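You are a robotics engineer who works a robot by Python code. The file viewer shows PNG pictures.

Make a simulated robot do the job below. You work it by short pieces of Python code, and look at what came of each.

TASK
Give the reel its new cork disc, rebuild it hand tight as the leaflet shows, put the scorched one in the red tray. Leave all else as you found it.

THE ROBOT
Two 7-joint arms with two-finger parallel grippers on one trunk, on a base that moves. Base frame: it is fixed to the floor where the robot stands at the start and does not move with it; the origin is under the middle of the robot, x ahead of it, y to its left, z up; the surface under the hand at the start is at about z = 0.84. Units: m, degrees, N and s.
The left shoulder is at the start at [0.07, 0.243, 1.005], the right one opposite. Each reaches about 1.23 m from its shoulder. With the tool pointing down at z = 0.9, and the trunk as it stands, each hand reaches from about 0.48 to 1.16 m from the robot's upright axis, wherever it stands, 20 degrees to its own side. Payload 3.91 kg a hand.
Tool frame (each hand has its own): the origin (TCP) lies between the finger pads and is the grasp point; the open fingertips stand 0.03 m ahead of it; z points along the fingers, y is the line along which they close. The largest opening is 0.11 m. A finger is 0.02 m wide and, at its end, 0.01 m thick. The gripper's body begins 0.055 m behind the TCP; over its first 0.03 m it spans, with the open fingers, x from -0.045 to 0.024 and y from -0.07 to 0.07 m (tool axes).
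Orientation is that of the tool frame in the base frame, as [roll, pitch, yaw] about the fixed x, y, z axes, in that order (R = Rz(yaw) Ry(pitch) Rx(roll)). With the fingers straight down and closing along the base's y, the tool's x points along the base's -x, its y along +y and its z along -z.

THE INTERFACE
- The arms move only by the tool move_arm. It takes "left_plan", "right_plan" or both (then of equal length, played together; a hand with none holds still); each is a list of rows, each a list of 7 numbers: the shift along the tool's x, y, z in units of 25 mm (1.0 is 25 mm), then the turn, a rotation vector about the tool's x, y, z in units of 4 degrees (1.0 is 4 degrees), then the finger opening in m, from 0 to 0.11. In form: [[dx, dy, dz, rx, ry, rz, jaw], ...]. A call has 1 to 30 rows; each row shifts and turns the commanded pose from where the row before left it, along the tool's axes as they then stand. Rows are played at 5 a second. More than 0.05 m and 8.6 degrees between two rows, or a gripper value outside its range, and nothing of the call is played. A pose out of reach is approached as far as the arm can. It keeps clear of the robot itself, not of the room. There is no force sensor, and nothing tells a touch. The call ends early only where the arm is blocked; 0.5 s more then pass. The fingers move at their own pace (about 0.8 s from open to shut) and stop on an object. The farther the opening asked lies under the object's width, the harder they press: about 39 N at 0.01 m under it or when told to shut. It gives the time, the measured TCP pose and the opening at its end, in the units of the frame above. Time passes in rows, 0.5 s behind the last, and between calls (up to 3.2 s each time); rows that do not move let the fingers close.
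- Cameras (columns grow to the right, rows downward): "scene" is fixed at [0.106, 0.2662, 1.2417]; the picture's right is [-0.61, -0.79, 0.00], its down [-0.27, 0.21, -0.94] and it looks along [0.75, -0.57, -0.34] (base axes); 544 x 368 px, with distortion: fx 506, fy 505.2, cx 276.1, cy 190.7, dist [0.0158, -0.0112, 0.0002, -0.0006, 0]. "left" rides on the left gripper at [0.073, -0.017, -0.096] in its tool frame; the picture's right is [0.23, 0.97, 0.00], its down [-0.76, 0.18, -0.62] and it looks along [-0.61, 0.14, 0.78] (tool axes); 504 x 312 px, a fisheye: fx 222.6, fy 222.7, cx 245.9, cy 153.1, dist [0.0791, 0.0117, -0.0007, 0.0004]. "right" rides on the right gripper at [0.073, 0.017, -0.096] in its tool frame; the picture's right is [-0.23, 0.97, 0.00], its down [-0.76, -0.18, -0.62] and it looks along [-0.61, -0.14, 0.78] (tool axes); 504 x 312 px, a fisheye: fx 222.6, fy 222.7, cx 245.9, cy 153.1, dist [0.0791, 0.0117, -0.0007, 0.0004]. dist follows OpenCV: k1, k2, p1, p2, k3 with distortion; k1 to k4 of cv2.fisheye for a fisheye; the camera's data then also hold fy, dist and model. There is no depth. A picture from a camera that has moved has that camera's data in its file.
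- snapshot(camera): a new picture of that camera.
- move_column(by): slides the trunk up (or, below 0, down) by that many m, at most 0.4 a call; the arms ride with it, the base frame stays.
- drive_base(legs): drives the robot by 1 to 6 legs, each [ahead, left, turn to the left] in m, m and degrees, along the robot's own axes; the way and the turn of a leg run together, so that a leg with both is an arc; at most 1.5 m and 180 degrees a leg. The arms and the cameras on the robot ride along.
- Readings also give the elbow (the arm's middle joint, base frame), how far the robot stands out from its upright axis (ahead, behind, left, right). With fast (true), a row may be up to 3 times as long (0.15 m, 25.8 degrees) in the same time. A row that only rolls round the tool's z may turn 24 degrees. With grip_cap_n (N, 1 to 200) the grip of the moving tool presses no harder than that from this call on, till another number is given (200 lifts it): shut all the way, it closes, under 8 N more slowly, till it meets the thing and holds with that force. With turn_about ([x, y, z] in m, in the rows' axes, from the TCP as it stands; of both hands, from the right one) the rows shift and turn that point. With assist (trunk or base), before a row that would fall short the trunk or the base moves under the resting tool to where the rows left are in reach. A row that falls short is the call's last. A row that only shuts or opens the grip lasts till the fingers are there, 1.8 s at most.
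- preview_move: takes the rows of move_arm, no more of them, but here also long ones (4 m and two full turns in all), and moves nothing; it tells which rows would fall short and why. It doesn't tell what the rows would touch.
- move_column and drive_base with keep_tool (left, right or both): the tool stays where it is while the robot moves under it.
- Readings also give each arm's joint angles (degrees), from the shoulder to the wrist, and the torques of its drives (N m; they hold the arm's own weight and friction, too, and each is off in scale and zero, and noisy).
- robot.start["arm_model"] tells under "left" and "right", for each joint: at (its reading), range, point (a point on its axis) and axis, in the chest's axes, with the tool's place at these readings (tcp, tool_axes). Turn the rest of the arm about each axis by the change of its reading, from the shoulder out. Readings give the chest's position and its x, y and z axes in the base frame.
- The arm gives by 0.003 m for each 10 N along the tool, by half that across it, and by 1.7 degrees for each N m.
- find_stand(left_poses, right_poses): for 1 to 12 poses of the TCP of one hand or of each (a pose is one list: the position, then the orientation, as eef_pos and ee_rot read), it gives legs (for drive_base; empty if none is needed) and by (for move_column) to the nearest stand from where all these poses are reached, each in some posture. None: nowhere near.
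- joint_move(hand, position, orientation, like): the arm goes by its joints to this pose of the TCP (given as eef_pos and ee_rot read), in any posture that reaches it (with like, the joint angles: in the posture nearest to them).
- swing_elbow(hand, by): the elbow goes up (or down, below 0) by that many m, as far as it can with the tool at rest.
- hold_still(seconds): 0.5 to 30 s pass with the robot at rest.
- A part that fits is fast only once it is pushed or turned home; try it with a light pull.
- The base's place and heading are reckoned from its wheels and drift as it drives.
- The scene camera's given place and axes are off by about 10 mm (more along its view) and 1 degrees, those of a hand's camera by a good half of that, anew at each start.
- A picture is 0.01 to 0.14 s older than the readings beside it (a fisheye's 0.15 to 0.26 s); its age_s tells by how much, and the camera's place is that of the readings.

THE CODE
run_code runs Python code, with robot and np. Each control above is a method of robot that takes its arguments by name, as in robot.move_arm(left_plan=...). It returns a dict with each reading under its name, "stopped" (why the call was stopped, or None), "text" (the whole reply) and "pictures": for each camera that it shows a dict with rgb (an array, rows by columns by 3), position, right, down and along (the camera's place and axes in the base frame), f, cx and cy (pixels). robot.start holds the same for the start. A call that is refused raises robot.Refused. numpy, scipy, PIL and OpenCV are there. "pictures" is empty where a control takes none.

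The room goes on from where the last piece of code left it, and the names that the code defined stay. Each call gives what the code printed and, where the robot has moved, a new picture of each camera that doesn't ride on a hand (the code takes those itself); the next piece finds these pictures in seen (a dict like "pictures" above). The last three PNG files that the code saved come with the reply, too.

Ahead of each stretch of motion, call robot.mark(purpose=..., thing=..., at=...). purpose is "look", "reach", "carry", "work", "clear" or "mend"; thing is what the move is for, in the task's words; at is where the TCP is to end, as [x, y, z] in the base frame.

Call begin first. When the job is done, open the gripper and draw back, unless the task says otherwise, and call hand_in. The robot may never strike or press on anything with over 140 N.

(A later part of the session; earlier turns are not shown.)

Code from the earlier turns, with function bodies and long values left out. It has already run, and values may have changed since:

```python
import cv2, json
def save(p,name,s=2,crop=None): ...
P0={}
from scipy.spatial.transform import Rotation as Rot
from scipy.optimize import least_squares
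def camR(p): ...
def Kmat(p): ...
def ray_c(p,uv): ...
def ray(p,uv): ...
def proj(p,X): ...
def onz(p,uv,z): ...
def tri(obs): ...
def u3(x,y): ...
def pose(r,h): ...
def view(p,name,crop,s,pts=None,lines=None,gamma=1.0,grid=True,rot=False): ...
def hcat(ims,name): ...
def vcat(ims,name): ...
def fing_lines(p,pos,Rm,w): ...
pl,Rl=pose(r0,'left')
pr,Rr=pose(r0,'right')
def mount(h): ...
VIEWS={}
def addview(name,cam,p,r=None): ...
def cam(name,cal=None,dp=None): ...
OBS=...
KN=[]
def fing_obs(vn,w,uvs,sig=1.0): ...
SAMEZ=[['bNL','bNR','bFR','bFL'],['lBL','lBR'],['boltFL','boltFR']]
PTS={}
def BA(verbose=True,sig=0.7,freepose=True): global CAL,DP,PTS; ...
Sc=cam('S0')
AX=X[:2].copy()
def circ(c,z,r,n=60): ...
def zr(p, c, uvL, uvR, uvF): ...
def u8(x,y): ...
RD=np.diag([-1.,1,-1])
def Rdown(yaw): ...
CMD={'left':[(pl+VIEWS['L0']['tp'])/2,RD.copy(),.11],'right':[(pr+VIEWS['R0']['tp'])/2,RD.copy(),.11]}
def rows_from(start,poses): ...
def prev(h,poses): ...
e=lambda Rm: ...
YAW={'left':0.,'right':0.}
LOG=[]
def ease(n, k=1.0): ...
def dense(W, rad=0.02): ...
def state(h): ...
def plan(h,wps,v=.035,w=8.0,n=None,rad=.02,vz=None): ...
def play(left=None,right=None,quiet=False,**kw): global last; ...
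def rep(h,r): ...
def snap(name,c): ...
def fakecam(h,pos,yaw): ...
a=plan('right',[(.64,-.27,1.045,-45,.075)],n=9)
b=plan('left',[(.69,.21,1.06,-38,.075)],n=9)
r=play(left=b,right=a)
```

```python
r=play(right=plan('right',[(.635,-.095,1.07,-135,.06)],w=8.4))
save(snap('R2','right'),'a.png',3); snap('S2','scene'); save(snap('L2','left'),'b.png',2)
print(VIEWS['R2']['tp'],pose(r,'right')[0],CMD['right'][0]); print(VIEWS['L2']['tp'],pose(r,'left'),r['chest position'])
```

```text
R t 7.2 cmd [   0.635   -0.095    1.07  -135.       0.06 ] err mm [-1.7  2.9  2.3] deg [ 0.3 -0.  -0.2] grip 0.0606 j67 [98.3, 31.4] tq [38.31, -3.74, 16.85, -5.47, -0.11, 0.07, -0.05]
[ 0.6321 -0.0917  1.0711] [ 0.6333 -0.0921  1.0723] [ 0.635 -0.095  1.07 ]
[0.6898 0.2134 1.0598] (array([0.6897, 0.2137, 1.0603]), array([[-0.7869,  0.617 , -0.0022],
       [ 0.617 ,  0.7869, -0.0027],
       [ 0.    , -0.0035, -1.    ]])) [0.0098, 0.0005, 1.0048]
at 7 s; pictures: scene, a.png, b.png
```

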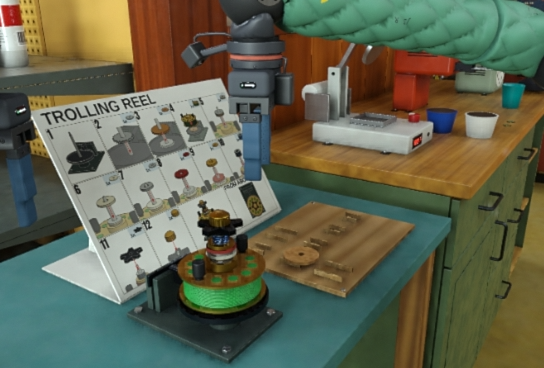

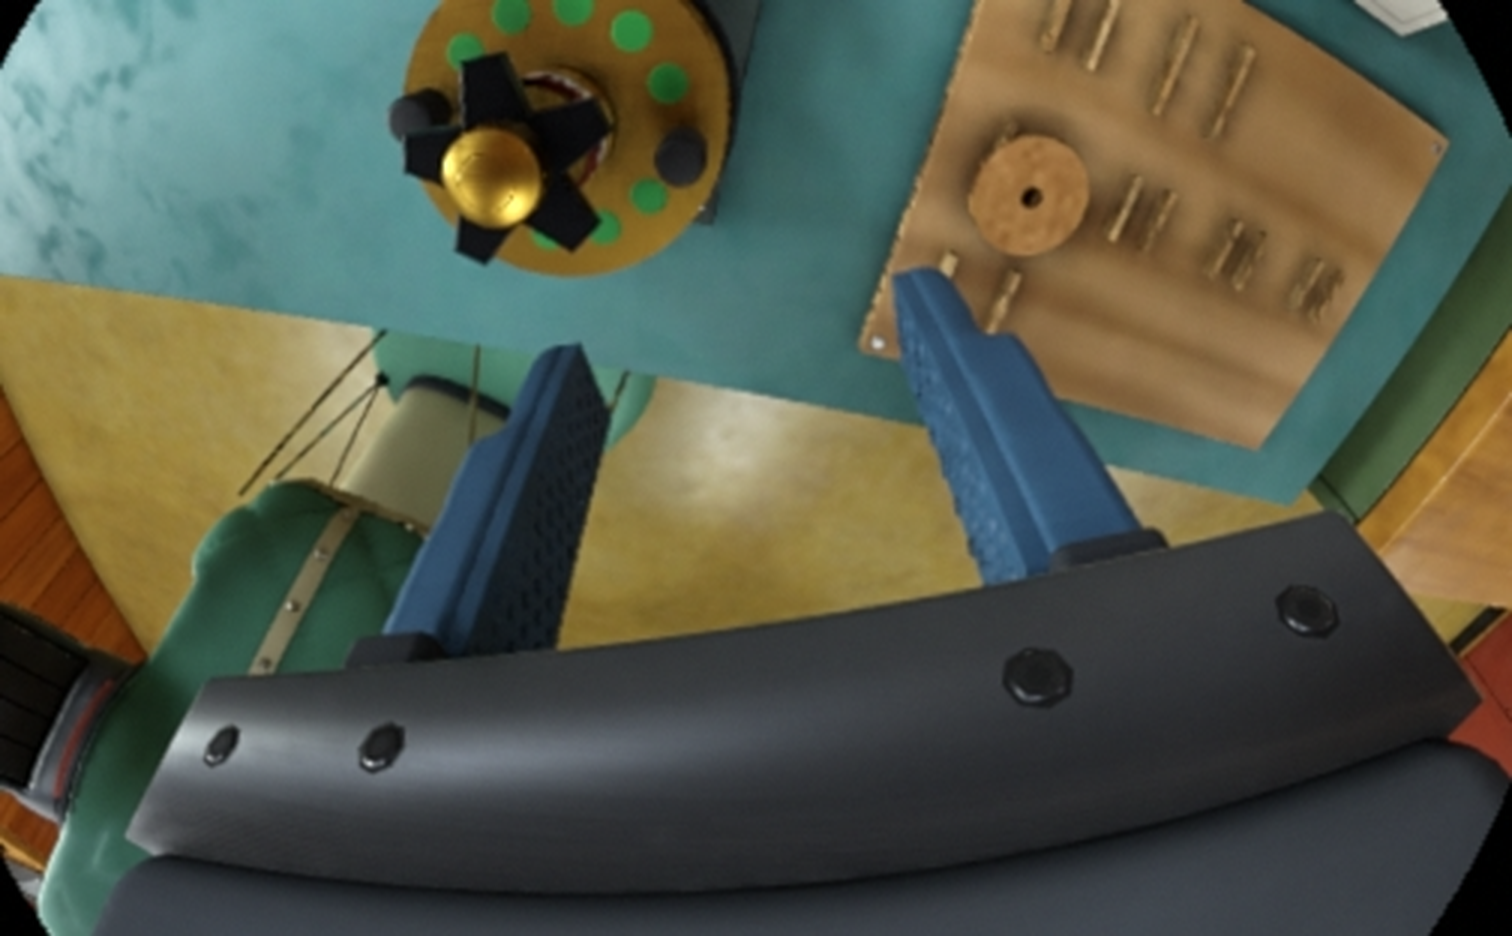

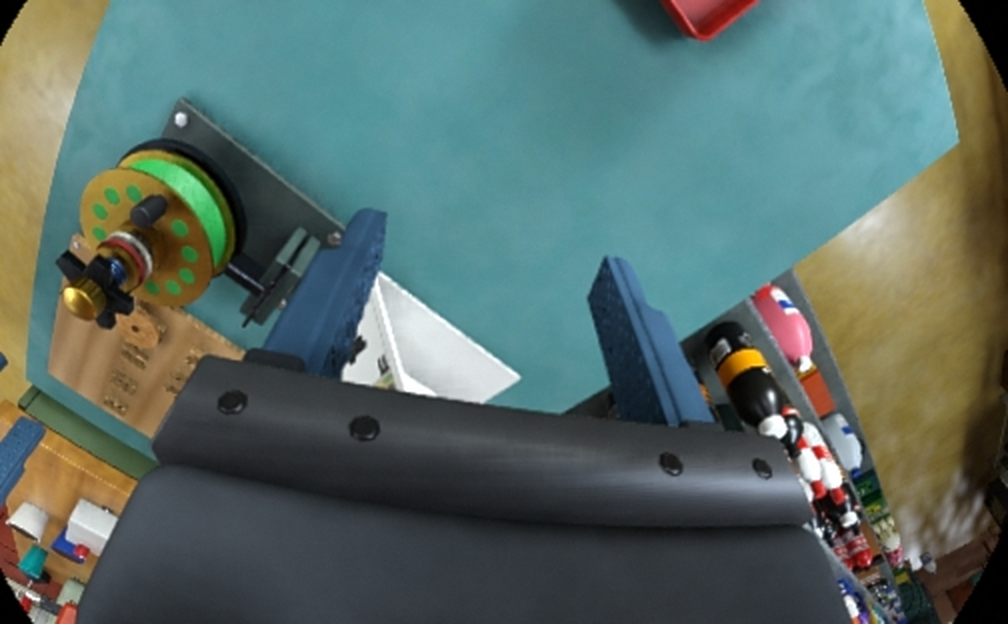

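```python
from scipy import ndimage as ndi
def green_blobs(vn,box):
    a=VIEWS[vn]['p']['rgb'].astype(float); g=(a[...,1]-a[...,0])/(a[...,1]+a[...,0]+10)
    m=(g>0.08)&(a[...,1]-a[...,2]>25); mm=np.zeros_like(m); mm[box[1]:box[3],box[0]:box[2]]=1; m&=mm
    lab,n=ndi.label(m); out=[]
    for i in range(1,n+1):
        k=lab==i
        if 6<k.sum()<260:
            kk=ndi.binary_dilation(k,iterations=1); w=np.clip((a[...,1]-a[...,0]+10)/40,0,1)*kk
            yy,xx=np.nonzero(kk); ww=w[yy,xx]; out.append(((xx*ww).sum()/ww.sum(),(yy*ww).sum()/ww.sum(),k.sum()))
    return out
for vn,box in(('S0',(180,250,262,285)),('L1',(40,85,105,152)),('R2',(140,0,240,90))):
    for u,v,n in green_blobs(vn,box):
        X=onz(cam(vn),(u,v),.93)[0]; d=X[:2]-AX
        print(vn,round(u,2),round(v,2),n,X[:2],round(np.hypot(*d),4),round(np.degrees(np.arctan2(d[1],d[0]))))
for vn in('R1','R2','L1'):
    c=cam(vn); print(vn,{n:proj(c,PTS[n])[0].round(1).tolist() for n in PTS})
hcat([view(VIEWS['R1']['p'],None,(190,0,410,200),4),view(VIEWS['R2']['p'],None,(280,0,500,180),4)],'a.png')
```

```text
S0 198.48 256.79 41 [ 0.6599 -0.0134] 0.0384 19
S0 249.35 257.89 30 [ 0.616  -0.0645] 0.0396 -101
S0 189.73 263.6 17 [0.6502 0.0047] 0.0404 49
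S0 251.58 264.98 40 [ 0.5982 -0.0557] 0.0393 -130
S0 190.37 271.11 23 [0.632  0.0136] 0.0401 78
S0 245.74 272.38 46 [ 0.5868 -0.039 ] 0.0391 -160
S0 232.61 277.91 49 [ 0.5853 -0.0187] 0.0389 170
S0 255.46 281.84 76 [ 0.5605 -0.0352] 0.0638 -171
S0 216.07 279.53 50 [ 0.5943 -0.0008] 0.0384 140
S0 186.09 283.13 29 [0.609  0.0317] 0.0592 104
L1 66.79 96.39 55 [ 0.5975 -0.0044] 0.0336 141
L1 55.68 97.33 48 [ 0.5882 -0.0227] 0.0355 175
L1 49.46 104.87 41 [ 0.5894 -0.0431] 0.0384 -153
L1 89.36 113.42 55 [0.6338 0.0085] 0.0356 73
L1 49.15 115.96 39 [ 0.6003 -0.06  ] 0.0415 -124
L1 94.41 126.48 50 [ 0.6521 -0.0003] 0.0381 42
L1 92.95 137.24 47 [ 0.6634 -0.0172] 0.0408 12
L1 75.59 143.21 35 [ 0.656 -0.056] 0.0444 -43
L1 85.97 143.12 40 [ 0.6649 -0.0376] 0.043 -16
R2 169.98 4.72 123 [0.6467 0.0021] 0.0361 50
R2 190.72 3.32 99 [ 0.6567 -0.0153] 0.0347 17
R2 210.07 9.87 152 [ 0.6598 -0.0342] 0.0373 -13
R2 154.36 16.34 103 [0.6299 0.0119] 0.0381 80
R2 222.1 27.27 136 [ 0.6509 -0.052 ] 0.038 -44
R2 215.8 64.91 112 [ 0.6144 -0.0647] 0.0401 -103
R2 201.38 75.57 86 [ 0.5966 -0.0567] 0.0411 -131
R2 181.16 79.64 33 [ 0.5818 -0.0393] 0.044 -162
R1 {'cork': [307.7, 41.7], 'bNL': [229.5, -22.3], 'bNR': [199.1, 170.3], 'bFR': [317.3, 189.0], 'bFL': [401.1, 33.4], 'lBL': [466.2, -87.2], 'lBR': [348.1, 163.9], 'lTR': [471.8, 298.4], 'boltFL': [447.6, -111.3], 'boltFR': [425.0, -41.4], 'screwNL': [234.4, -15.0], 'tabNR': [173.7, 191.4]}
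R2 {'cork': [345.9, 64.1], 'bNL': [288.9, 115.5], 'bNR': [419.8, 148.7], 'bFR': [484.2, 46.1], 'bFL': [339.8, -39.5], 'lBL': [189.3, -101.5], 'lBR': [468.7, 9.6], 'lTR': [725.9, -68.2], 'boltFL': [177.2, -68.1], 'boltFR': [258.8, -56.1], 'screwNL': [294.5, 112.8], 'tabNR': [427.3, 169.2]}
L1 {'cork': [67.7, 162.5], 'bNL': [36.7, 116.2], 'bNR': [23.8, 184.0], 'bFR': [88.8, 225.2], 'bFL': [125.5, 178.4], 'lBL': [187.3, 132.4], 'lBR': [105.7, 221.5], 'lTR': [125.8, 332.1], 'boltFL': [167.7, 117.2], 'boltFR': [141.2, 150.4], 'screwNL': [38.5, 120.5], 'tabNR': [10.9, 185.8]}
at 7 s; pictures: a.png
```

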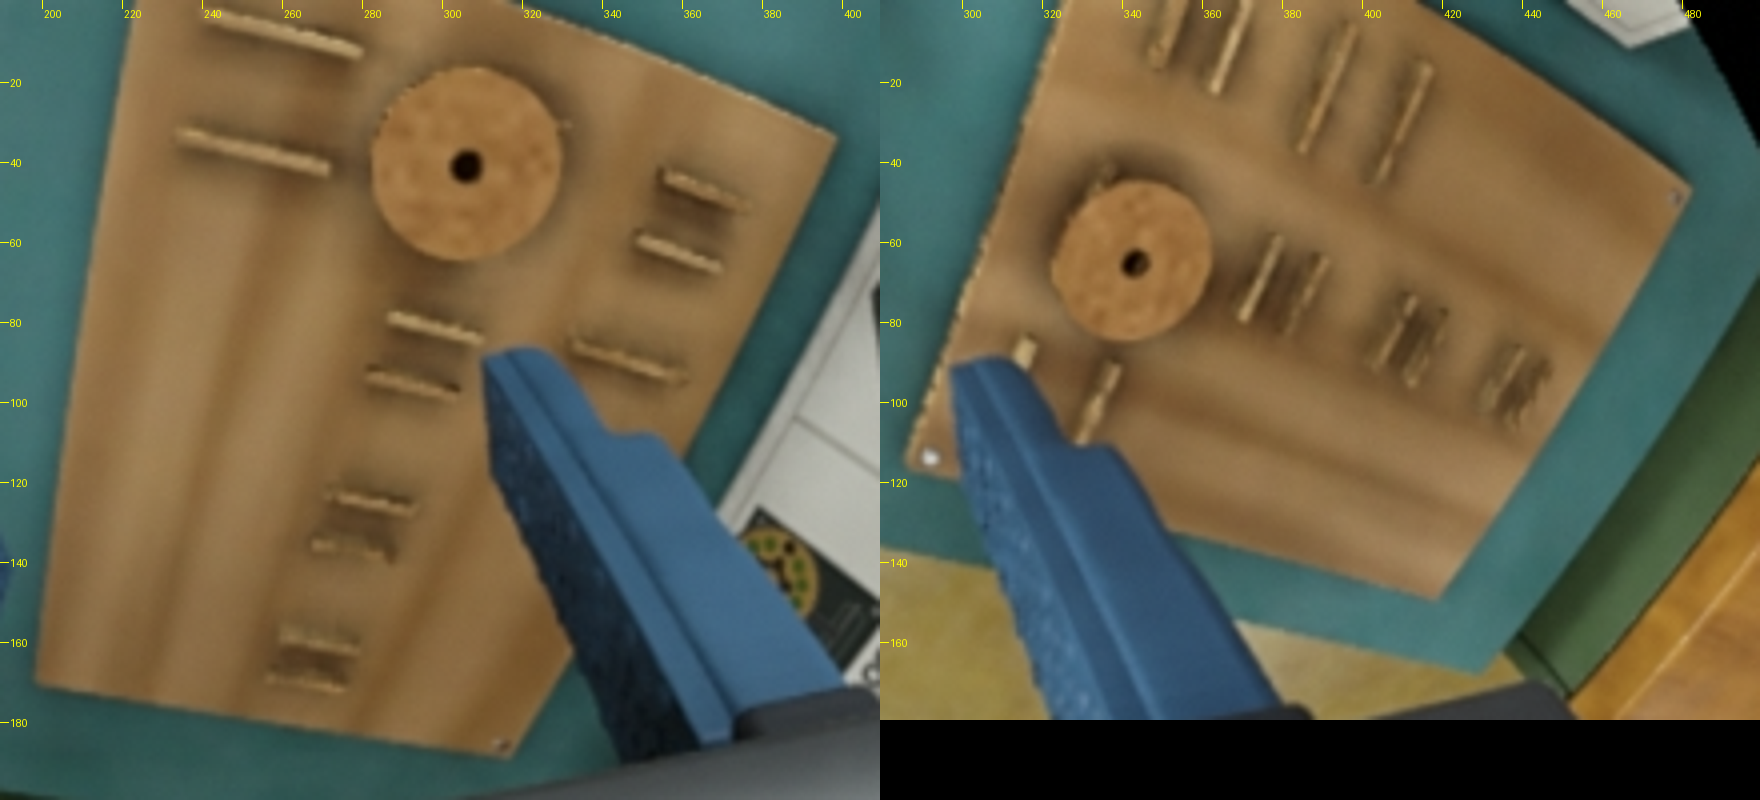

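```python
def avgpose(vn):
    v=VIEWS[vn]
    if v['cam']=='scene' or v.get('avg'): return
    p,Rm=pose(v['r'],v['cam']); v['tp']=(v['tp']+p)/2
    v['tR']=Rot.from_matrix(np.array([v['tR'],Rm])).mean().as_matrix(); v['avg']=True
for vn in VIEWS:
    if 'r' in VIEWS[vn]: avgpose(vn)
def snap(name,c):
    r=robot.snapshot(camera=c); v=addview(name,c,r['pictures'][c],last); v['cmd']={h:state(h) for h in CMD}; avgpose(name); return v['p']
def ob(n,v,uv): OBS.setdefault(n,{})[v]=np.array(uv,float)
f1=lambda x,y:(190+x/4-.5,y/4-.5); f2=lambda x,y:(280+(x-880)/4-.5,y/4-.5)
ob('cork','R1',f1(467,166));ob('cork','R2',f2(1134,263));ob('cork','L1',u3(203,492))
ob('bNR','R1',f1(35,683));ob('bNR','R2',f2(1438,601));ob('bNR','L1',u3(72,558))
ob('bFR','R1',f1(512,759));ob('bFR','R2',f2(1693,187))
ob('bFL','R1',f1(838,136));ob('bNL','R2',f2(904,467));ob('bNL','L1',u3(110,350))
ob('screwNL','R2',f2(931,457));ob('screwNL','L1',u3(114,367))
ob('screwFR','R1',f1(502,745));ob('screwFR','R2',f2(1677,196));ob('screwFR','S0',u8(582,63))
ob('tabNR','R2',f2(1481,676));ob('lBR','R2',f2(1629,48))
ob('boltFL','L1',u3(502,356));ob('boltNL','L1',u3(271,178));ob('boltNL','S0',u3(679,1049))
ob('lBL','L1',u3(570,407))
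for n,d in {'g19':{'S0':(198.48,256.79),'L1':(92.95,137.24)},'g-101':{'S0':(249.35,257.89),'R2':(215.8,64.91)},'g-130':{'S0':(251.58,264.98),'L1':(49.15,115.96),'R2':(201.38,75.57)},
  'g-160':{'S0':(245.74,272.38),'L1':(49.46,104.87)},'g170':{'S0':(232.61,277.91),'L1':(55.68,97.33)},'g140':{'S0':(216.07,279.53),'L1':(66.79,96.39)},
  'g-13':{'L1':(85.97,143.12),'R2':(210.07,9.87)},'g-44':{'L1':(75.59,143.21),'R2':(222.1,27.27)},'g50':{'L1':(94.41,126.48),'R2':(169.98,4.5)}}.items():
    for v,uv in d.items(): ob(n,v,uv)
SAMEZ.append([n for n in OBS if n[0]=='g']); SAMEZ[2].append('boltNL')
fing_obs('R1',.075,{(1,1):u3(931,271),(-1,1):u3(939,352),(1,-1):u3(546,351),(-1,-1):u3(579,423)})
fing_obs('R2',.060,{(1,1):u3(893,274),(-1,1):u3(902,356),(1,-1):u3(581,343),(-1,-1):u3(610,416)})
fing_obs('L1',.075,{(1,-1):u3(581,318),(1,1):u3(908,382),(-1,1):u3(880,447)})
BA()
def fitcirc(P):
    P=np.array(P); s=least_squares(lambda x:np.hypot(P[:,0]-x[0],P[:,1]-x[1])-x[2],[*P[:,:2].mean(0),.03]); return s.x,s.fun
print(fitcirc([PTS[n] for n in PTS if n[0]=='g']))
print('cap',tri([(cam('S0'),(219,215)),(cam('R2'),u3(490,177)),(cam('L1'),u3(119,452))]))
```

```text
scene [15.2 -0.  -1. ] [ 0.07 -0.2   0.28]
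left [ 3.4  0.2 -5. ] [ 1.1  -0.5   0.46]
right [-11.4  -3.2  10.9] [ 0.33 -0.34  0.27]
rms 0.7099074494574412
   L1 lBL [-1.7 -0.9]
   R2 tabNR [-2.7  0.4]
   R2 tool [-1.4  0.8]
   R2 tool [-1.   0.8]
cork [ 0.6894 -0.2159  0.8578]
bNL [ 0.5737 -0.2023  0.8444]
bNR [ 0.6701 -0.4855  0.8442]
bFR [ 0.887  -0.4115  0.8444]
bFL [ 0.7905 -0.1274  0.8446]
lBL [0.7609 0.0647 0.8391]
lBR [ 0.8955 -0.3362  0.8393]
lTR [ 1.0465 -0.2933  1.0994]
boltFL [0.7152 0.0555 0.8482]
boltFR [ 0.748  -0.0357  0.8478]
screwNL [ 0.583  -0.2075  0.8456]
tabNR [ 0.6522 -0.5731  0.8381]
screwFR [ 0.8779 -0.4068  0.8445]
boltNL [0.5674 0.0047 0.8482]
g19 [ 0.6609 -0.0142  0.9295]
g-101 [ 0.6159 -0.0649  0.9298]
g-130 [ 0.5981 -0.0566  0.9297]
g-160 [ 0.5873 -0.0398  0.9296]
g170 [ 0.5861 -0.0197  0.9296]
g140 [ 0.5954 -0.0018  0.9295]
g-13 [ 0.6616 -0.0344  0.9298]
g-44 [ 0.6527 -0.0522  0.9298]
g50 [0.6488 0.0022 0.9297]
(array([ 0.6239, -0.0272,  0.0386]), array([ 0.0007, -0.0001,  0.0005,  0.0001, -0.    , -0.0004, -0.0002, -0.0005, -0.    ]))
cap (array([ 0.6236, -0.0266,  0.9986]), [array([-0. , -0.2]), array([ 0.4, -1.2]), array([-0.7, -0.5])])
at 7 s; pictures: none, as the robot has not moved
```

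```python
AX=np.array([.6239,-.0270]); BIAS=np.array([-.0022,.0030,.0016])
r=play(right=plan('right',[(*(AX-BIAS[:2]),1.055,-195,.045),(*(AX-BIAS[:2]),1.042,-212,.042)],w=8.4,rad=.012))
snap('R3','right'); snap('S3','scene'); snap('L3','left')
print(VIEWS['R3']['tp'],r['chest position'])
def showcirc(vn,name,crop,s,cs,gamma=.8,fing=True):
    c=cam(vn); ln=[proj(c,circ(cc,z,rr)) for cc,z,rr in cs]
    return view(c,name,crop,s,lines=ln,gamma=gamma)
cs=[(AX,.998,.0127),(AX,.9885,.0127),(AX,.9297,.0556)]
showcirc('R3','a.png',(150,10,370,190),6,cs)
v=VIEWS['R3'];c=cam('S3')
view(c,'b.png',(170,160,280,290),9,lines=fing_lines(c,v['tp'],v['tR'],.042)+[proj(c,circ(*x)) for x in cs],gamma=.8)
```

```text
R t 10.2 cmd [   0.6261   -0.03      1.042  -212.        0.042 ] err mm [-0.9  2.7  2.6] deg [-0.4  0.1 -0.1] grip 0.0422 j67 [88.9, 110.4] tq [40.57, -1.97, 17.63, -7.07, 0.08, 0.01, -0.1]
[ 0.6251 -0.0275  1.0439] [0.0094, 0.0017, 1.0033]
at 10 s; pictures: scene, a.png, b.png
```

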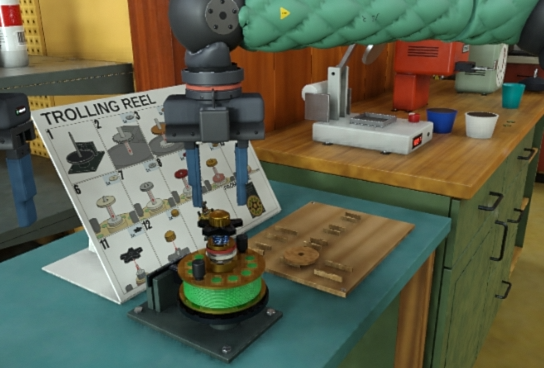

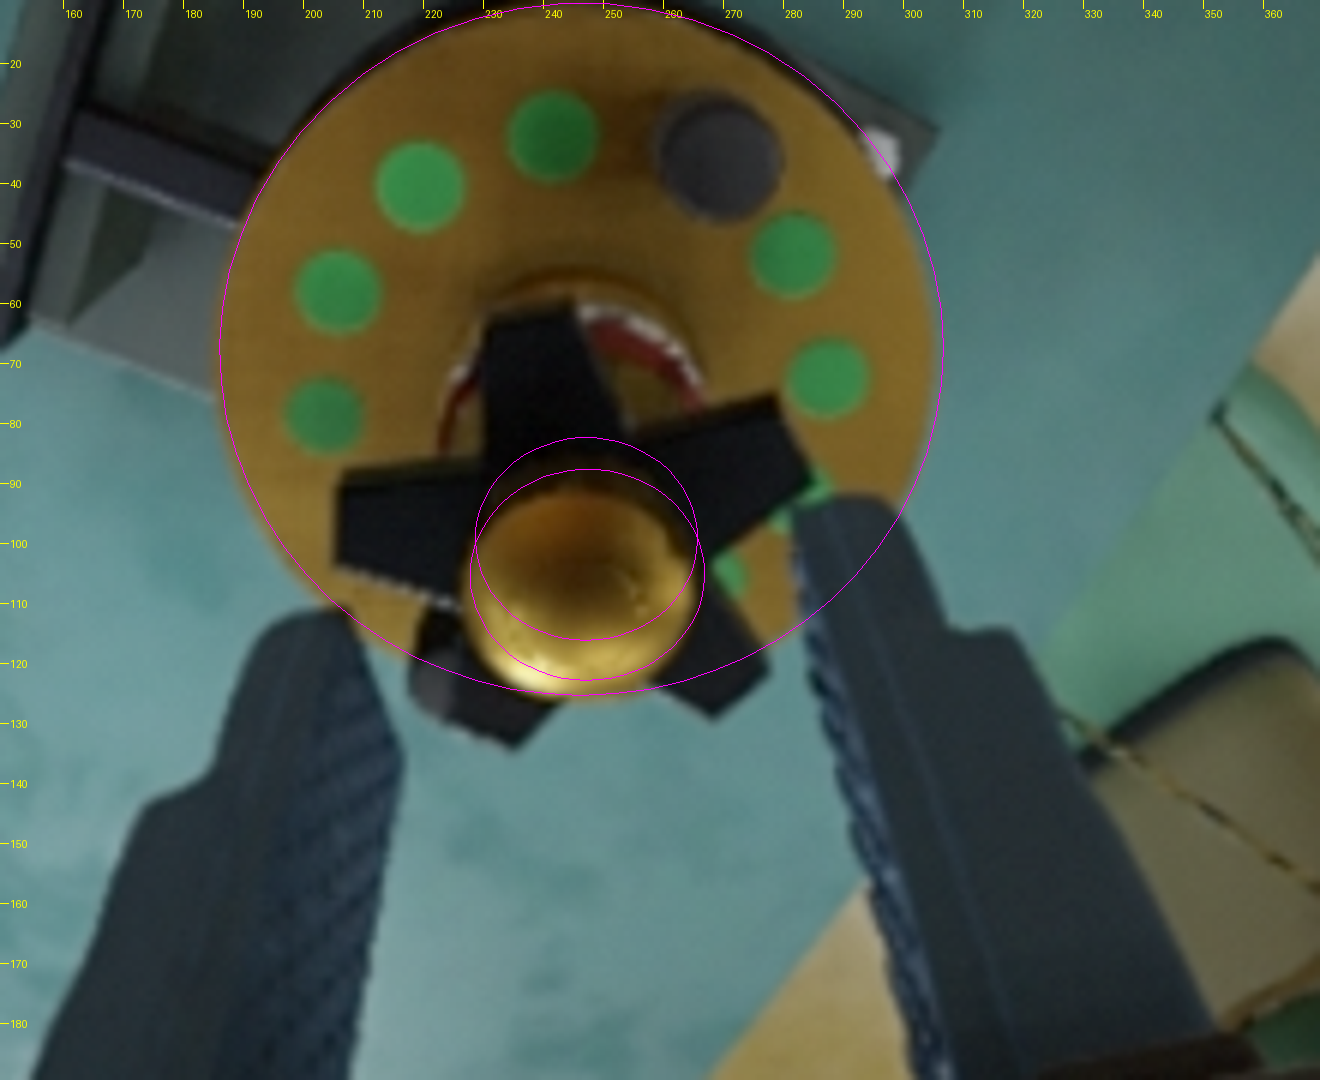

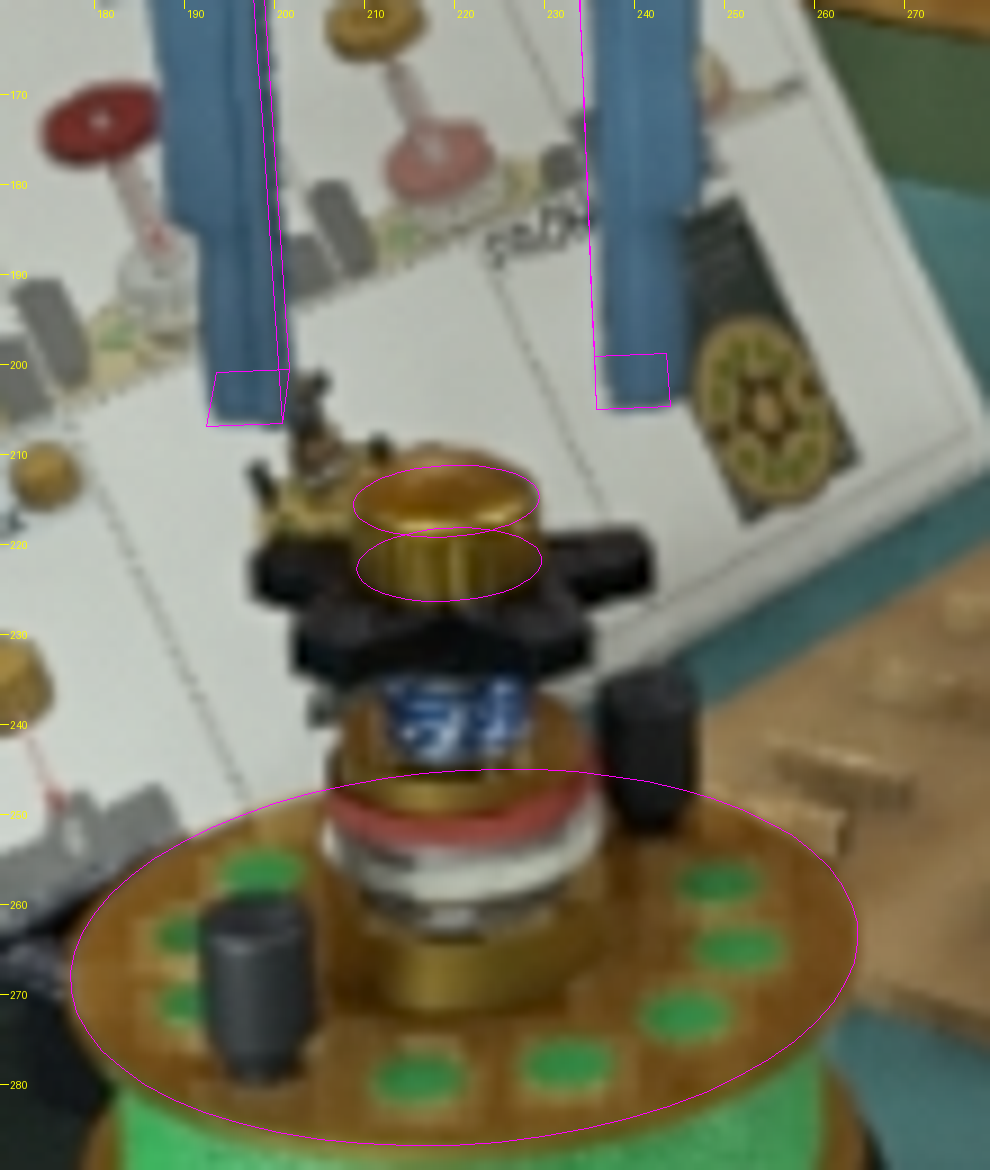

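```python
def assign_green(vn,box,minarea=30):
    c=cam(vn); gs=[n for n in PTS if n[0]=='g']; q=proj(c,[PTS[n] for n in gs])
    for u,v,n in green_blobs(vn,box):
        d=np.linalg.norm(q-(u,v),axis=1); i=d.argmin()
        if d[i]<3 and n>minarea: ob(gs[i],vn,(u,v)); print(vn,gs[i],round(u,1),round(v,1),n,(q[i]-(u,v)).round(1))
assign_green('R3',(185,10,305,88))
OBS.pop('tabNR',None)
fing_obs('R3',.042,{(1,1):(281.3,94.3),(1,-1):(206.7,110.5),(-1,-1):(216.8,135.5)})
v=VIEWS['R3']
for s,d in((1,(1.0,-.1)),(-1,(.4,.1))):
    pass
Xs=[v['tp']+v['tR']@np.array([0,s*.026,.03]) for s in(1,-1)]; q=proj(cam('S3'),Xs); print(q)
for X,qq in zip(Xs,q): KN.append(('S3',('world',X),qq+((1.1,-.1) if qq[0]>220 else (.2,0)),0.7))
BA()
print(fitcirc([PTS[n] for n in PTS if n[0]=='g']),DP)
def starpts(c,phi,z,Rt=.028,hw=.0047,Rr=.014):
    P=[]
    for k in range(5):
        a=np.radians(phi+72*k); e1=np.array([np.cos(a),np.sin(a)]);e2=np.array([-e1[1],e1[0]]); b=a+np.radians(36)
        P+=[c+Rt*e1-hw*e2,c+Rt*e1+hw*e2,c+Rr*np.array([np.cos(b),np.sin(b)])]
    P.append(P[0]); return np.c_[np.array(P),np.full(len(P),z)]
c=cam('R3',dp=DP['R3'])
cor=[(205.5,91),(205,103.5),(235,134.7),(268.3,129.3),(278,121.5),(285,90),(279,77)]
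X=onz(c,cor,.9875); d=X[:,:2]-AX; print(np.c_[np.hypot(d[:,0],d[:,1]),np.degrees(np.arctan2(d[:,1],d[:,0]))])
```

```text
R3 g-44 241.6 32.2 187 [ 1.6 -1.2]
R3 g-13 219.5 40.5 187 [ 1.6 -1.5]
R3 g-101 281.7 52.0 163 [ 1.6 -1. ]
R3 g19 205.9 58.0 163 [ 0.8 -1.9]
R3 g-130 287.5 72.5 150 [ 1.8 -1.6]
R3 g50 203.6 78.9 135 [ 1.7 -1.1]
[[239.7177 201.8598]
 [197.125  203.6791]]
scene [17.2  1.4 -1.5] [ 0.1  -0.06  0.28]
left [ 3.5  0.1 -4.9] [ 1.03 -0.49  0.48]
right [-11.6  -3.4  10.8] [ 0.45 -0.29  0.35]
rms 0.6664007217705572
   L1 lBL [-1.7 -0.9]
   R1 tool [-1.1 -0.7]
   R1 tool [-1.3 -0.2]
   R2 tool [-1.5  0.7]
   R2 tool [-1.1  0.8]
   R3 tool [-1.3  0.5]
   R3 tool [1.6 0.1]
cork [ 0.6896 -0.2155  0.8579]
bNL [ 0.5739 -0.2016  0.8446]
bNR [ 0.6699 -0.4851  0.8442]
bFR [ 0.8873 -0.4114  0.8445]
bFL [ 0.7907 -0.1271  0.8448]
lBL [0.7611 0.0647 0.8393]
lBR [ 0.896  -0.3363  0.8394]
lTR [ 1.0479 -0.2946  1.0992]
boltFL [0.7154 0.0557 0.8486]
boltFR [ 0.7482 -0.0354  0.8483]
screwNL [ 0.5832 -0.2069  0.8458]
screwFR [ 0.8783 -0.407   0.8443]
boltNL [0.5678 0.0053 0.8486]
g19 [ 0.6605 -0.0135  0.93  ]
g-101 [ 0.6162 -0.0643  0.9301]
g-130 [ 0.5983 -0.0557  0.9301]
g-160 [ 0.5875 -0.039   0.93  ]
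g170 [ 0.5863 -0.0189  0.9299]
g140 [ 0.5956 -0.0011  0.9298]
g-13 [ 0.6618 -0.0337  0.9302]
g-44 [ 0.6529 -0.0517  0.9302]
g50 [0.6492 0.0028 0.9301]
(array([ 0.624 , -0.0266,  0.0385]), array([ 0.0002, -0.0001,  0.0003,  0.0001, -0.    , -0.0003, -0.0001, -0.0003,  0.0002])) {'L0': array([ 0.0001, -0.0001,  0.0001, -0.0007, -0.0005,  0.0003]), 'L1': array([-0.0004,  0.    , -0.0002,  0.0009,  0.0003, -0.0007]), 'R0': array([-0.0001,  0.0001,  0.    ,  0.0001,  0.0004,  0.0004]), 'R1': array([ 0.0001,  0.0001,  0.0002, -0.    , -0.0007,  0.0002]), 'R2': array([ 0.0002,  0.0003, -0.    ,  0.0008,  0.0004, -0.0009]), 'R3': array([-0.    , -0.0006, -0.0001, -0.0007,  0.    , -0.    ])}
[[   0.0287   29.9124]
 [   0.0291   48.7016]
 [   0.0299  117.4312]
 [   0.0289  168.9011]
 [   0.0288 -171.9507]
 [   0.0272 -119.1135]
 [   0.0272  -97.256 ]]
at 10 s; pictures: none, as the robot has not moved
```

```python
AX=np.array([.6239,-.0266]); BIAS=np.array([-.0013,.0025,.0018])
def A(x,y,z): return tuple(np.array([x,y,z])-BIAS)
r=play(right=plan('right',[(*A(*AX,1.0212),-262,.036)],w=8.4))
snap('R4','right'); snap('S4','scene'); snap('L4','left')
def resect(vn,names=None,box=(150,0,350,130),minarea=100):
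    # tool position from the green dots on the spool
    c=cam(vn); gs=[n for n in PTS if n[0]=='g']; q=proj(c,[PTS[n] for n in gs]); P=[];U=[]
    for u,v,n in green_blobs(vn,box):
        d=np.linalg.norm(q-(u,v),axis=1); i=d.argmin()
        if d[i]<4 and n>minarea: P.append(PTS[gs[i]]);U.append((u,v)); print(gs[i],n,(q[i]-(u,v)).round(1))
    return P,U
print(VIEWS['R4']['tp']); resect('R4')
cs=[(AX,.998,.0127),(AX,.9885,.0127),(AX,.93,.0556)]
a=showcirc('R4',None,(170,10,330,170),6,cs)
v=VIEWS['R4'];c=cam('S4')
b=view(c,None,(180,180,260,270),10,lines=fing_lines(c,v['tp'],v['tR'],.036)+[proj(c,circ(*x)) for x in cs],gamma=.8)
hcat([a,b],'a.png')
```

```text
R t 12.2 cmd [   0.6252   -0.0291    1.0194 -262.        0.036 ] err mm [-0.8  1.8  1.9] deg [-0.1 -0.  -0.1] grip 0.0357 j67 [82.5, 159.0] tq [38.3, -3.16, 16.7, -7.56, 0.04, 0.01, -0.06]
[ 0.6246 -0.0276  1.0209]
g-101 250 [0.7 0.4]
g-130 228 [0.6 0.1]
g-44 206 [0.6 1. ]
g-160 196 [0.2 0.2]
g-13 187 [0.5 1. ]
g170 173 [0.3 0.2]
at 12 s; pictures: scene, a.png
```

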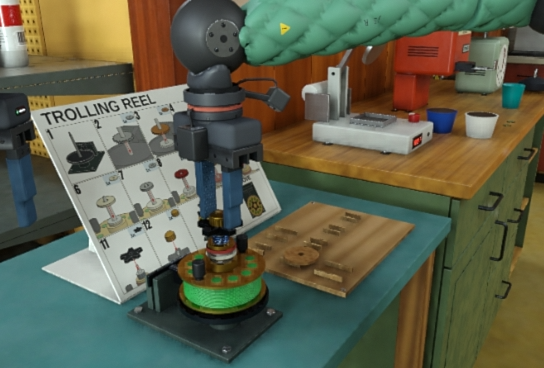

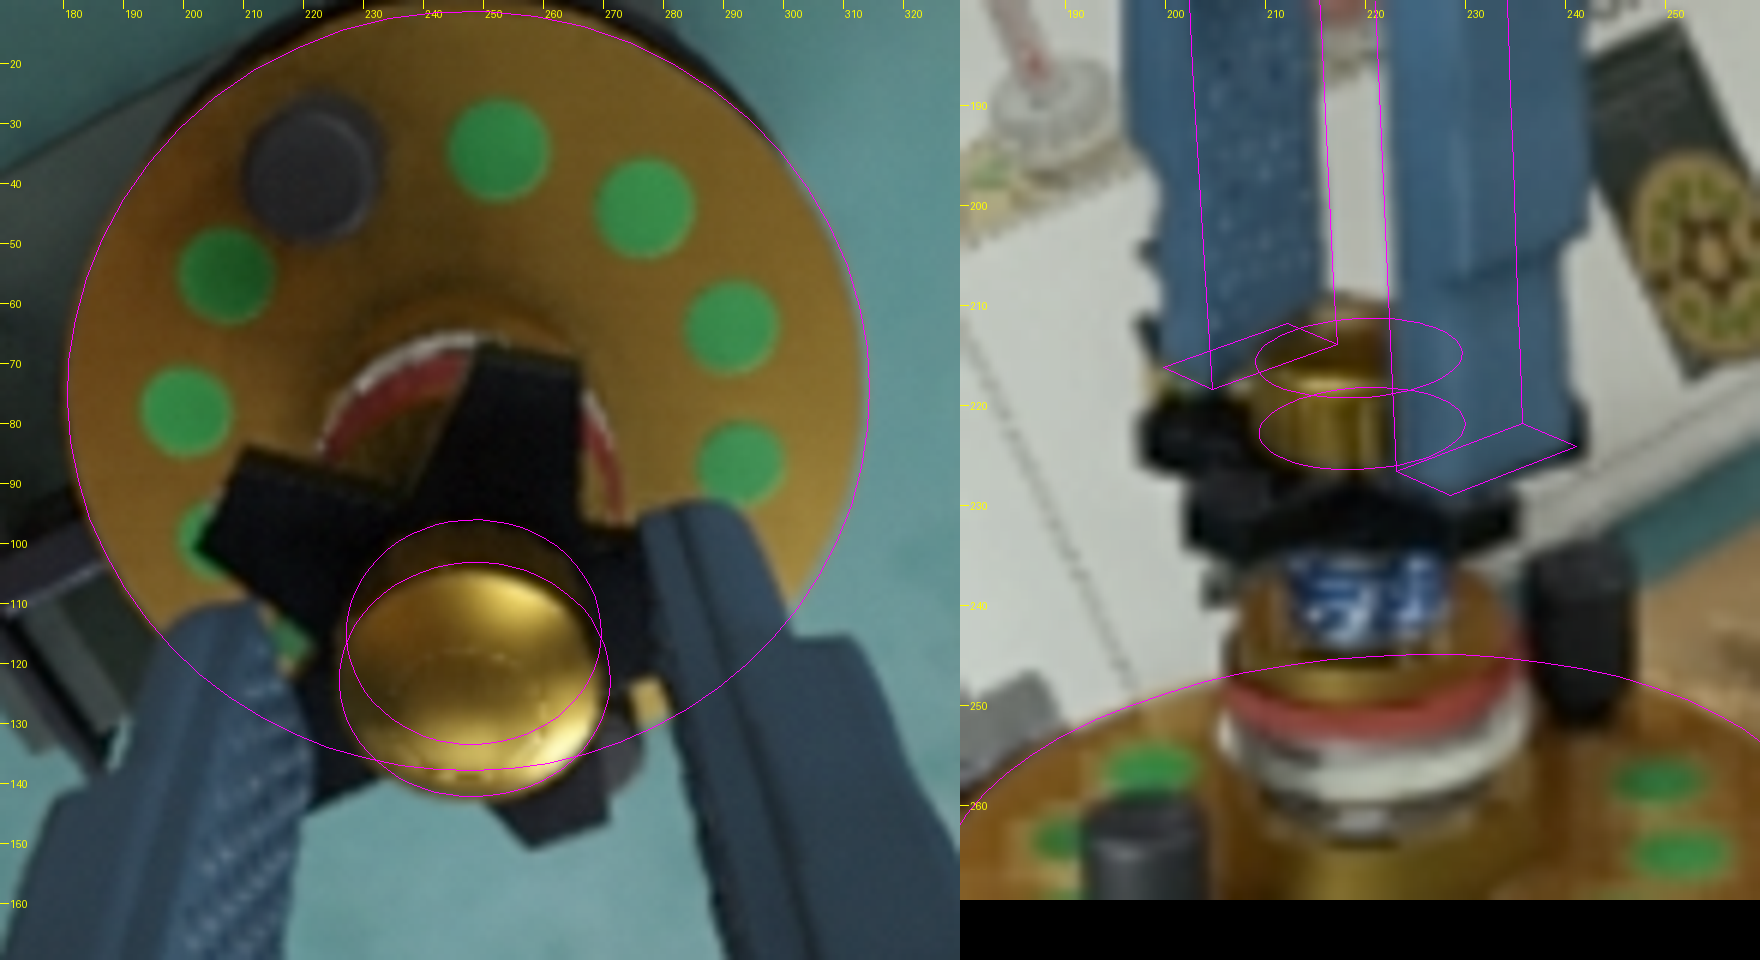

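```python
BIAS=np.array([-.0006,.0017,.0016])
robot.mark(purpose='work',thing='unscrew the cap nut',at=[float(AX[0]),float(AX[1]),1.025])
p=A(*AX,1.0212)
r=play(right=[(*p,-262,.030),(*p,-262,0.0),(*p,-262,0.0)])
snap('R5','right'); snap('L5','left')
r=play(right=[(*p,y,0.) for y in(-260,-256,-250,-242,-235,-232)])
snap('R6','right'); snap('S6','scene')
hcat([showcirc(v,None,(190,60,310,170),7,cs) for v in('R5','R6')],'a.png')
```

```text
R t 13.3 cmd [   0.6245   -0.0283    1.0196 -262.        0.    ] err mm [-1.   2.2  2.2] deg [-0.2  0.1 -0.1] grip 0.0243 j67 [82.6, 159.0] tq [39.98, -4.15, 17.89, -7.75, 0.28, -0.17, -0.06]
R t 14.7 cmd [   0.6245   -0.0283    1.0196 -232.        0.    ] err mm [-1.2  2.5  2.3] deg [ 0.1 -0.1 -0.3] grip 0.0237 j67 [85.0, 130.6] tq [39.82, -2.35, 16.59, -6.81, -0.05, 0.6, -0.01]
at 15 s; pictures: scene, a.png
```

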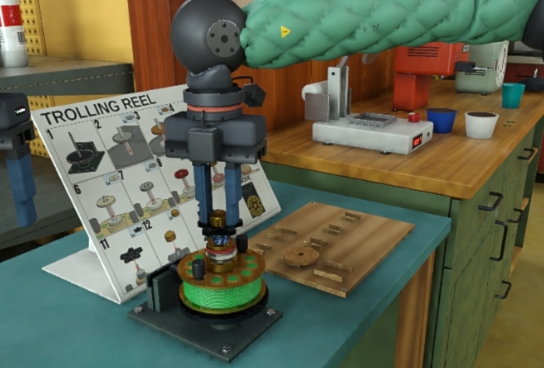

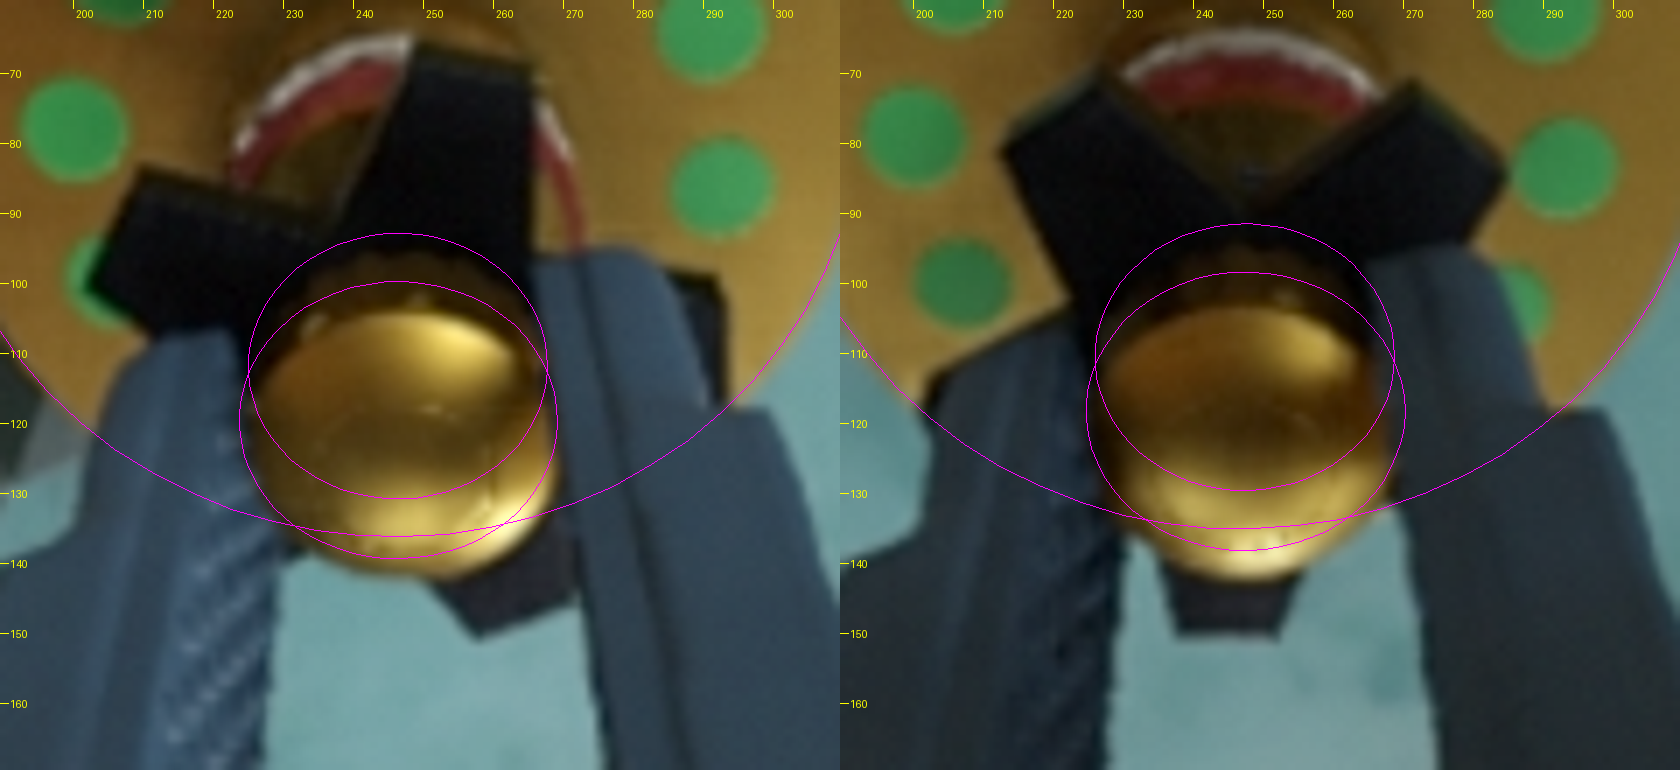

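```python
def screw(h,y1,dz,w=20.,jaw=None):
    s=state(h); n=max(2,int(np.ceil(abs(y1-s[3])/w)))
    while np.diff(np.r_[0,ease(n)]).max()*abs(y1-s[3])>w: n+=1
    return [(s[0],s[1],s[2]+dz*u,s[3]+(y1-s[3])*u,s[4] if jaw is None else jaw) for u in ease(n)]
try:
    r=play(right=screw('right',58,.0025))
    snap('R7','right'); snap('S7','scene'); snap('L7','left')
    hcat([showcirc('R7',None,(190,60,310,170),7,[]),view(cam('S7'),None,(185,190,255,265),10,gamma=.8),view(cam('L7'),None,(15,110,85,180),8,gamma=.8)],'a.png')
except robot.Refused as ex: print('refused',ex)
```

```text
R t 18.6 cmd [ 0.6245 -0.0283  1.0221 58.      0.    ] err mm [0.3 2.2 1.2] deg [ 0.1 -0.1  0.3] grip 0.0237 j67 [101.5, -153.7] tq [45.12, 1.14, 20.74, -4.73, -0.15, 0.73, -0.02]
at 19 s; pictures: scene
```

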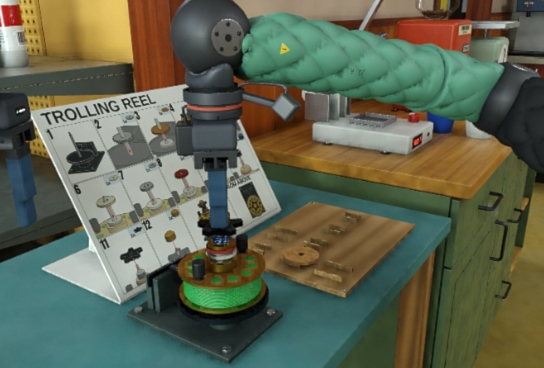

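```python
print([k for k in VIEWS])
hcat([showcirc('R7',None,(190,60,310,170),6,[]),view(cam('S7'),None,(185,190,255,265),9,gamma=.8),view(cam('L7'),None,(15,110,85,180),7,gamma=.8)],'d.png')
print(VIEWS['R7']['tp']); resect('R7');
```

```text
['S0', 'L0', 'R0', '_f', 'R1', 'L1', 'S1', 'R2', 'S2', 'L2', 'R3', 'S3', 'L3', 'R4', 'S4', 'L4', 'R5', 'L5', 'R6', 'S6', 'R7', 'S7', 'L7']
[ 0.6247 -0.0264  1.0227]
g-130 249 [ 0.9 -1.2]
g-160 238 [ 0.5 -0.7]
g-101 239 [ 1.1 -1.2]
g170 210 [ 0.3 -0.4]
g140 174 [-0.3 -0.2]
g-44 162 [ 0.7 -0.8]
at 19 s; pictures: d.png
```

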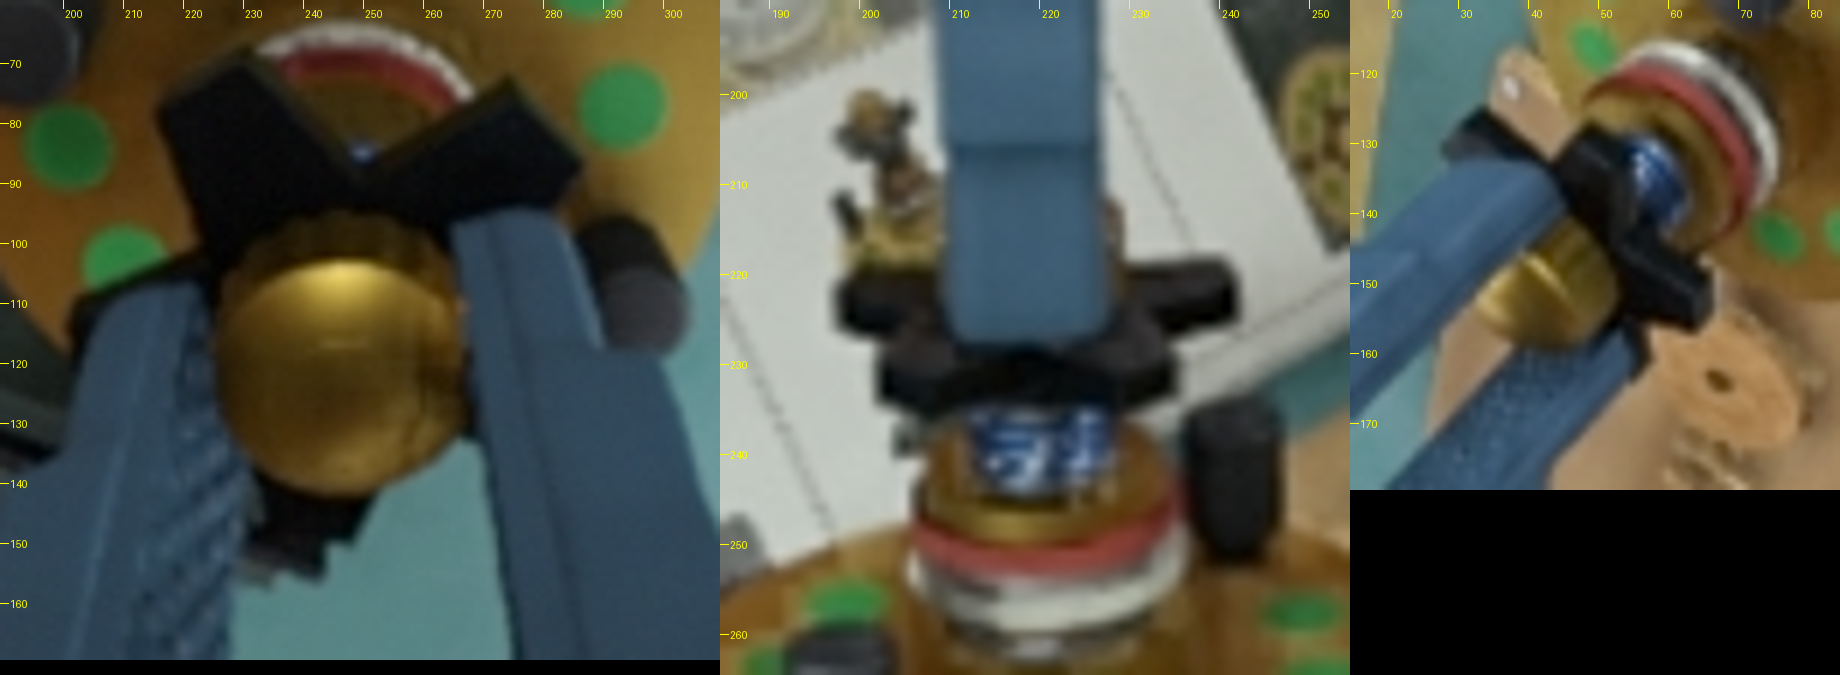

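```python
def toolfit(vn,box=(150,0,350,130),quiet=False,free_rot=False):
    # tool position from whole green dots, rotation from the command
    v=VIEWS[vn]; c=cam(vn); gs=[n for n in PTS if n[0]=='g']; q=proj(c,[PTS[n] for n in gs]); P=[];U=[]
    for u,w,n in green_blobs2(vn,box):
        d=np.linalg.norm(q-(u,w),axis=1); i=d.argmin()
        X=PTS[gs[i]]; cc=proj(c,circ(X[:2],X[2],DOTR,24)); ar=cv2.contourArea(cc.astype(np.float32))
        if d[i]<5 and n>.88*ar: P.append(X);U.append((u,w)-(cc[:-1].mean(0)-q[i]))
    P=np.array(P);U=np.array(U)
    def f(x): return np.r_[((proj(cam(vn,dp=x),P)-U)/.15).ravel(),x[3:]/np.array([.001,.001,.02]),x[:3]/.003]
    s=least_squares(f,np.zeros(6),x_scale=.001)
    if not quiet: print(vn,'n',len(P),'tool',(v['tp']+s.x[:3]).round(4),'read',v['tp'].round(4),'rot',np.degrees(s.x[3:]).round(2),'rms',(np.sqrt(np.mean(s.fun[:2*len(P)]**2))*.15).round(2))
    return s.x
def green_blobs2(vn,box):
    a=VIEWS[vn]['p']['rgb'].astype(float); g=a[...,1]-a[...,0]
    m=(g>8)&(a[...,1]-a[...,2]>18); mm=np.zeros_like(m); mm[box[1]:box[3],box[0]:box[2]]=1; m&=mm
    lab,n=ndi.label(m); out=[]
    for i in range(1,n+1):
        k=lab==i
        if 20<k.sum()<450:
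            gi=np.median(g[ndi.binary_erosion(k,iterations=2)|(k if k.sum()<60 else False)]) if ndi.binary_erosion(k,iterations=2).any() else np.median(g[k])
            ring=ndi.binary_dilation(k,iterations=3)&~ndi.binary_dilation(k,iterations=2); go=np.median(g[ring])
            kk=ndi.binary_dilation(k,iterations=2); w=np.clip(((g-go)/(gi-go)-.3)/.4,0,1)*kk
            yy,xx=np.nonzero(kk); ww=w[yy,xx]; out.append(((xx*ww).sum()/ww.sum(),(yy*ww).sum()/ww.sum(),ww.sum()))
    return out
DOTR=.0056
s=state('right')
r=play(right=[(s[0],s[1],s[2]+d,s[3],0) for d in(.001,.002)])
snap('R8','right'); snap('S8','scene')
for vn in('R3','R4','R5','R6','R7','R8'): toolfit(vn)
hcat([showcirc('R8',None,(190,60,310,170),6,[]),view(cam('S8'),None,(185,190,255,265),9,gamma=.8)],'d.png')
```

```text
R t 19.1 cmd [ 0.6245 -0.0283  1.0241 58.      0.    ] err mm [ 0.4  2.2 -0.8] deg [ 0.  -0.1  0.4] grip 0.0235 j67 [101.6, -153.8] tq [48.48, 1.77, 23.38, -6.25, -0.08, 0.76, 0.0]
R3 n 6 tool [ 0.625  -0.0283  1.0438] read [ 0.6251 -0.0275  1.0439] rot [-0.  -0.   0.1] rms 0.12
R4 n 6 tool [ 0.6241 -0.0272  1.0207] read [ 0.6246 -0.0276  1.0209] rot [-0.   -0.03  0.44] rms 0.19
R5 n 6 tool [ 0.624  -0.0267  1.0208] read [ 0.6236 -0.0256  1.0212] rot [ 0.   -0.02 -0.01] rms 0.21
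R6 n 7 tool [ 0.6238 -0.0265  1.0216] read [ 0.6233 -0.0251  1.0213] rot [ 0.01 -0.02 -2.19] rms 0.16
R7 n 6 tool [ 0.6243 -0.0265  1.0214] read [ 0.6247 -0.0264  1.0227] rot [ 0.01 -0.02 -0.51] rms 0.3
R8 n 6 tool [ 0.6241 -0.0264  1.0215] read [ 0.6248 -0.0264  1.0227] rot [ 0.01 -0.02 -0.26] rms 0.28
at 19 s; pictures: scene, d.png
```

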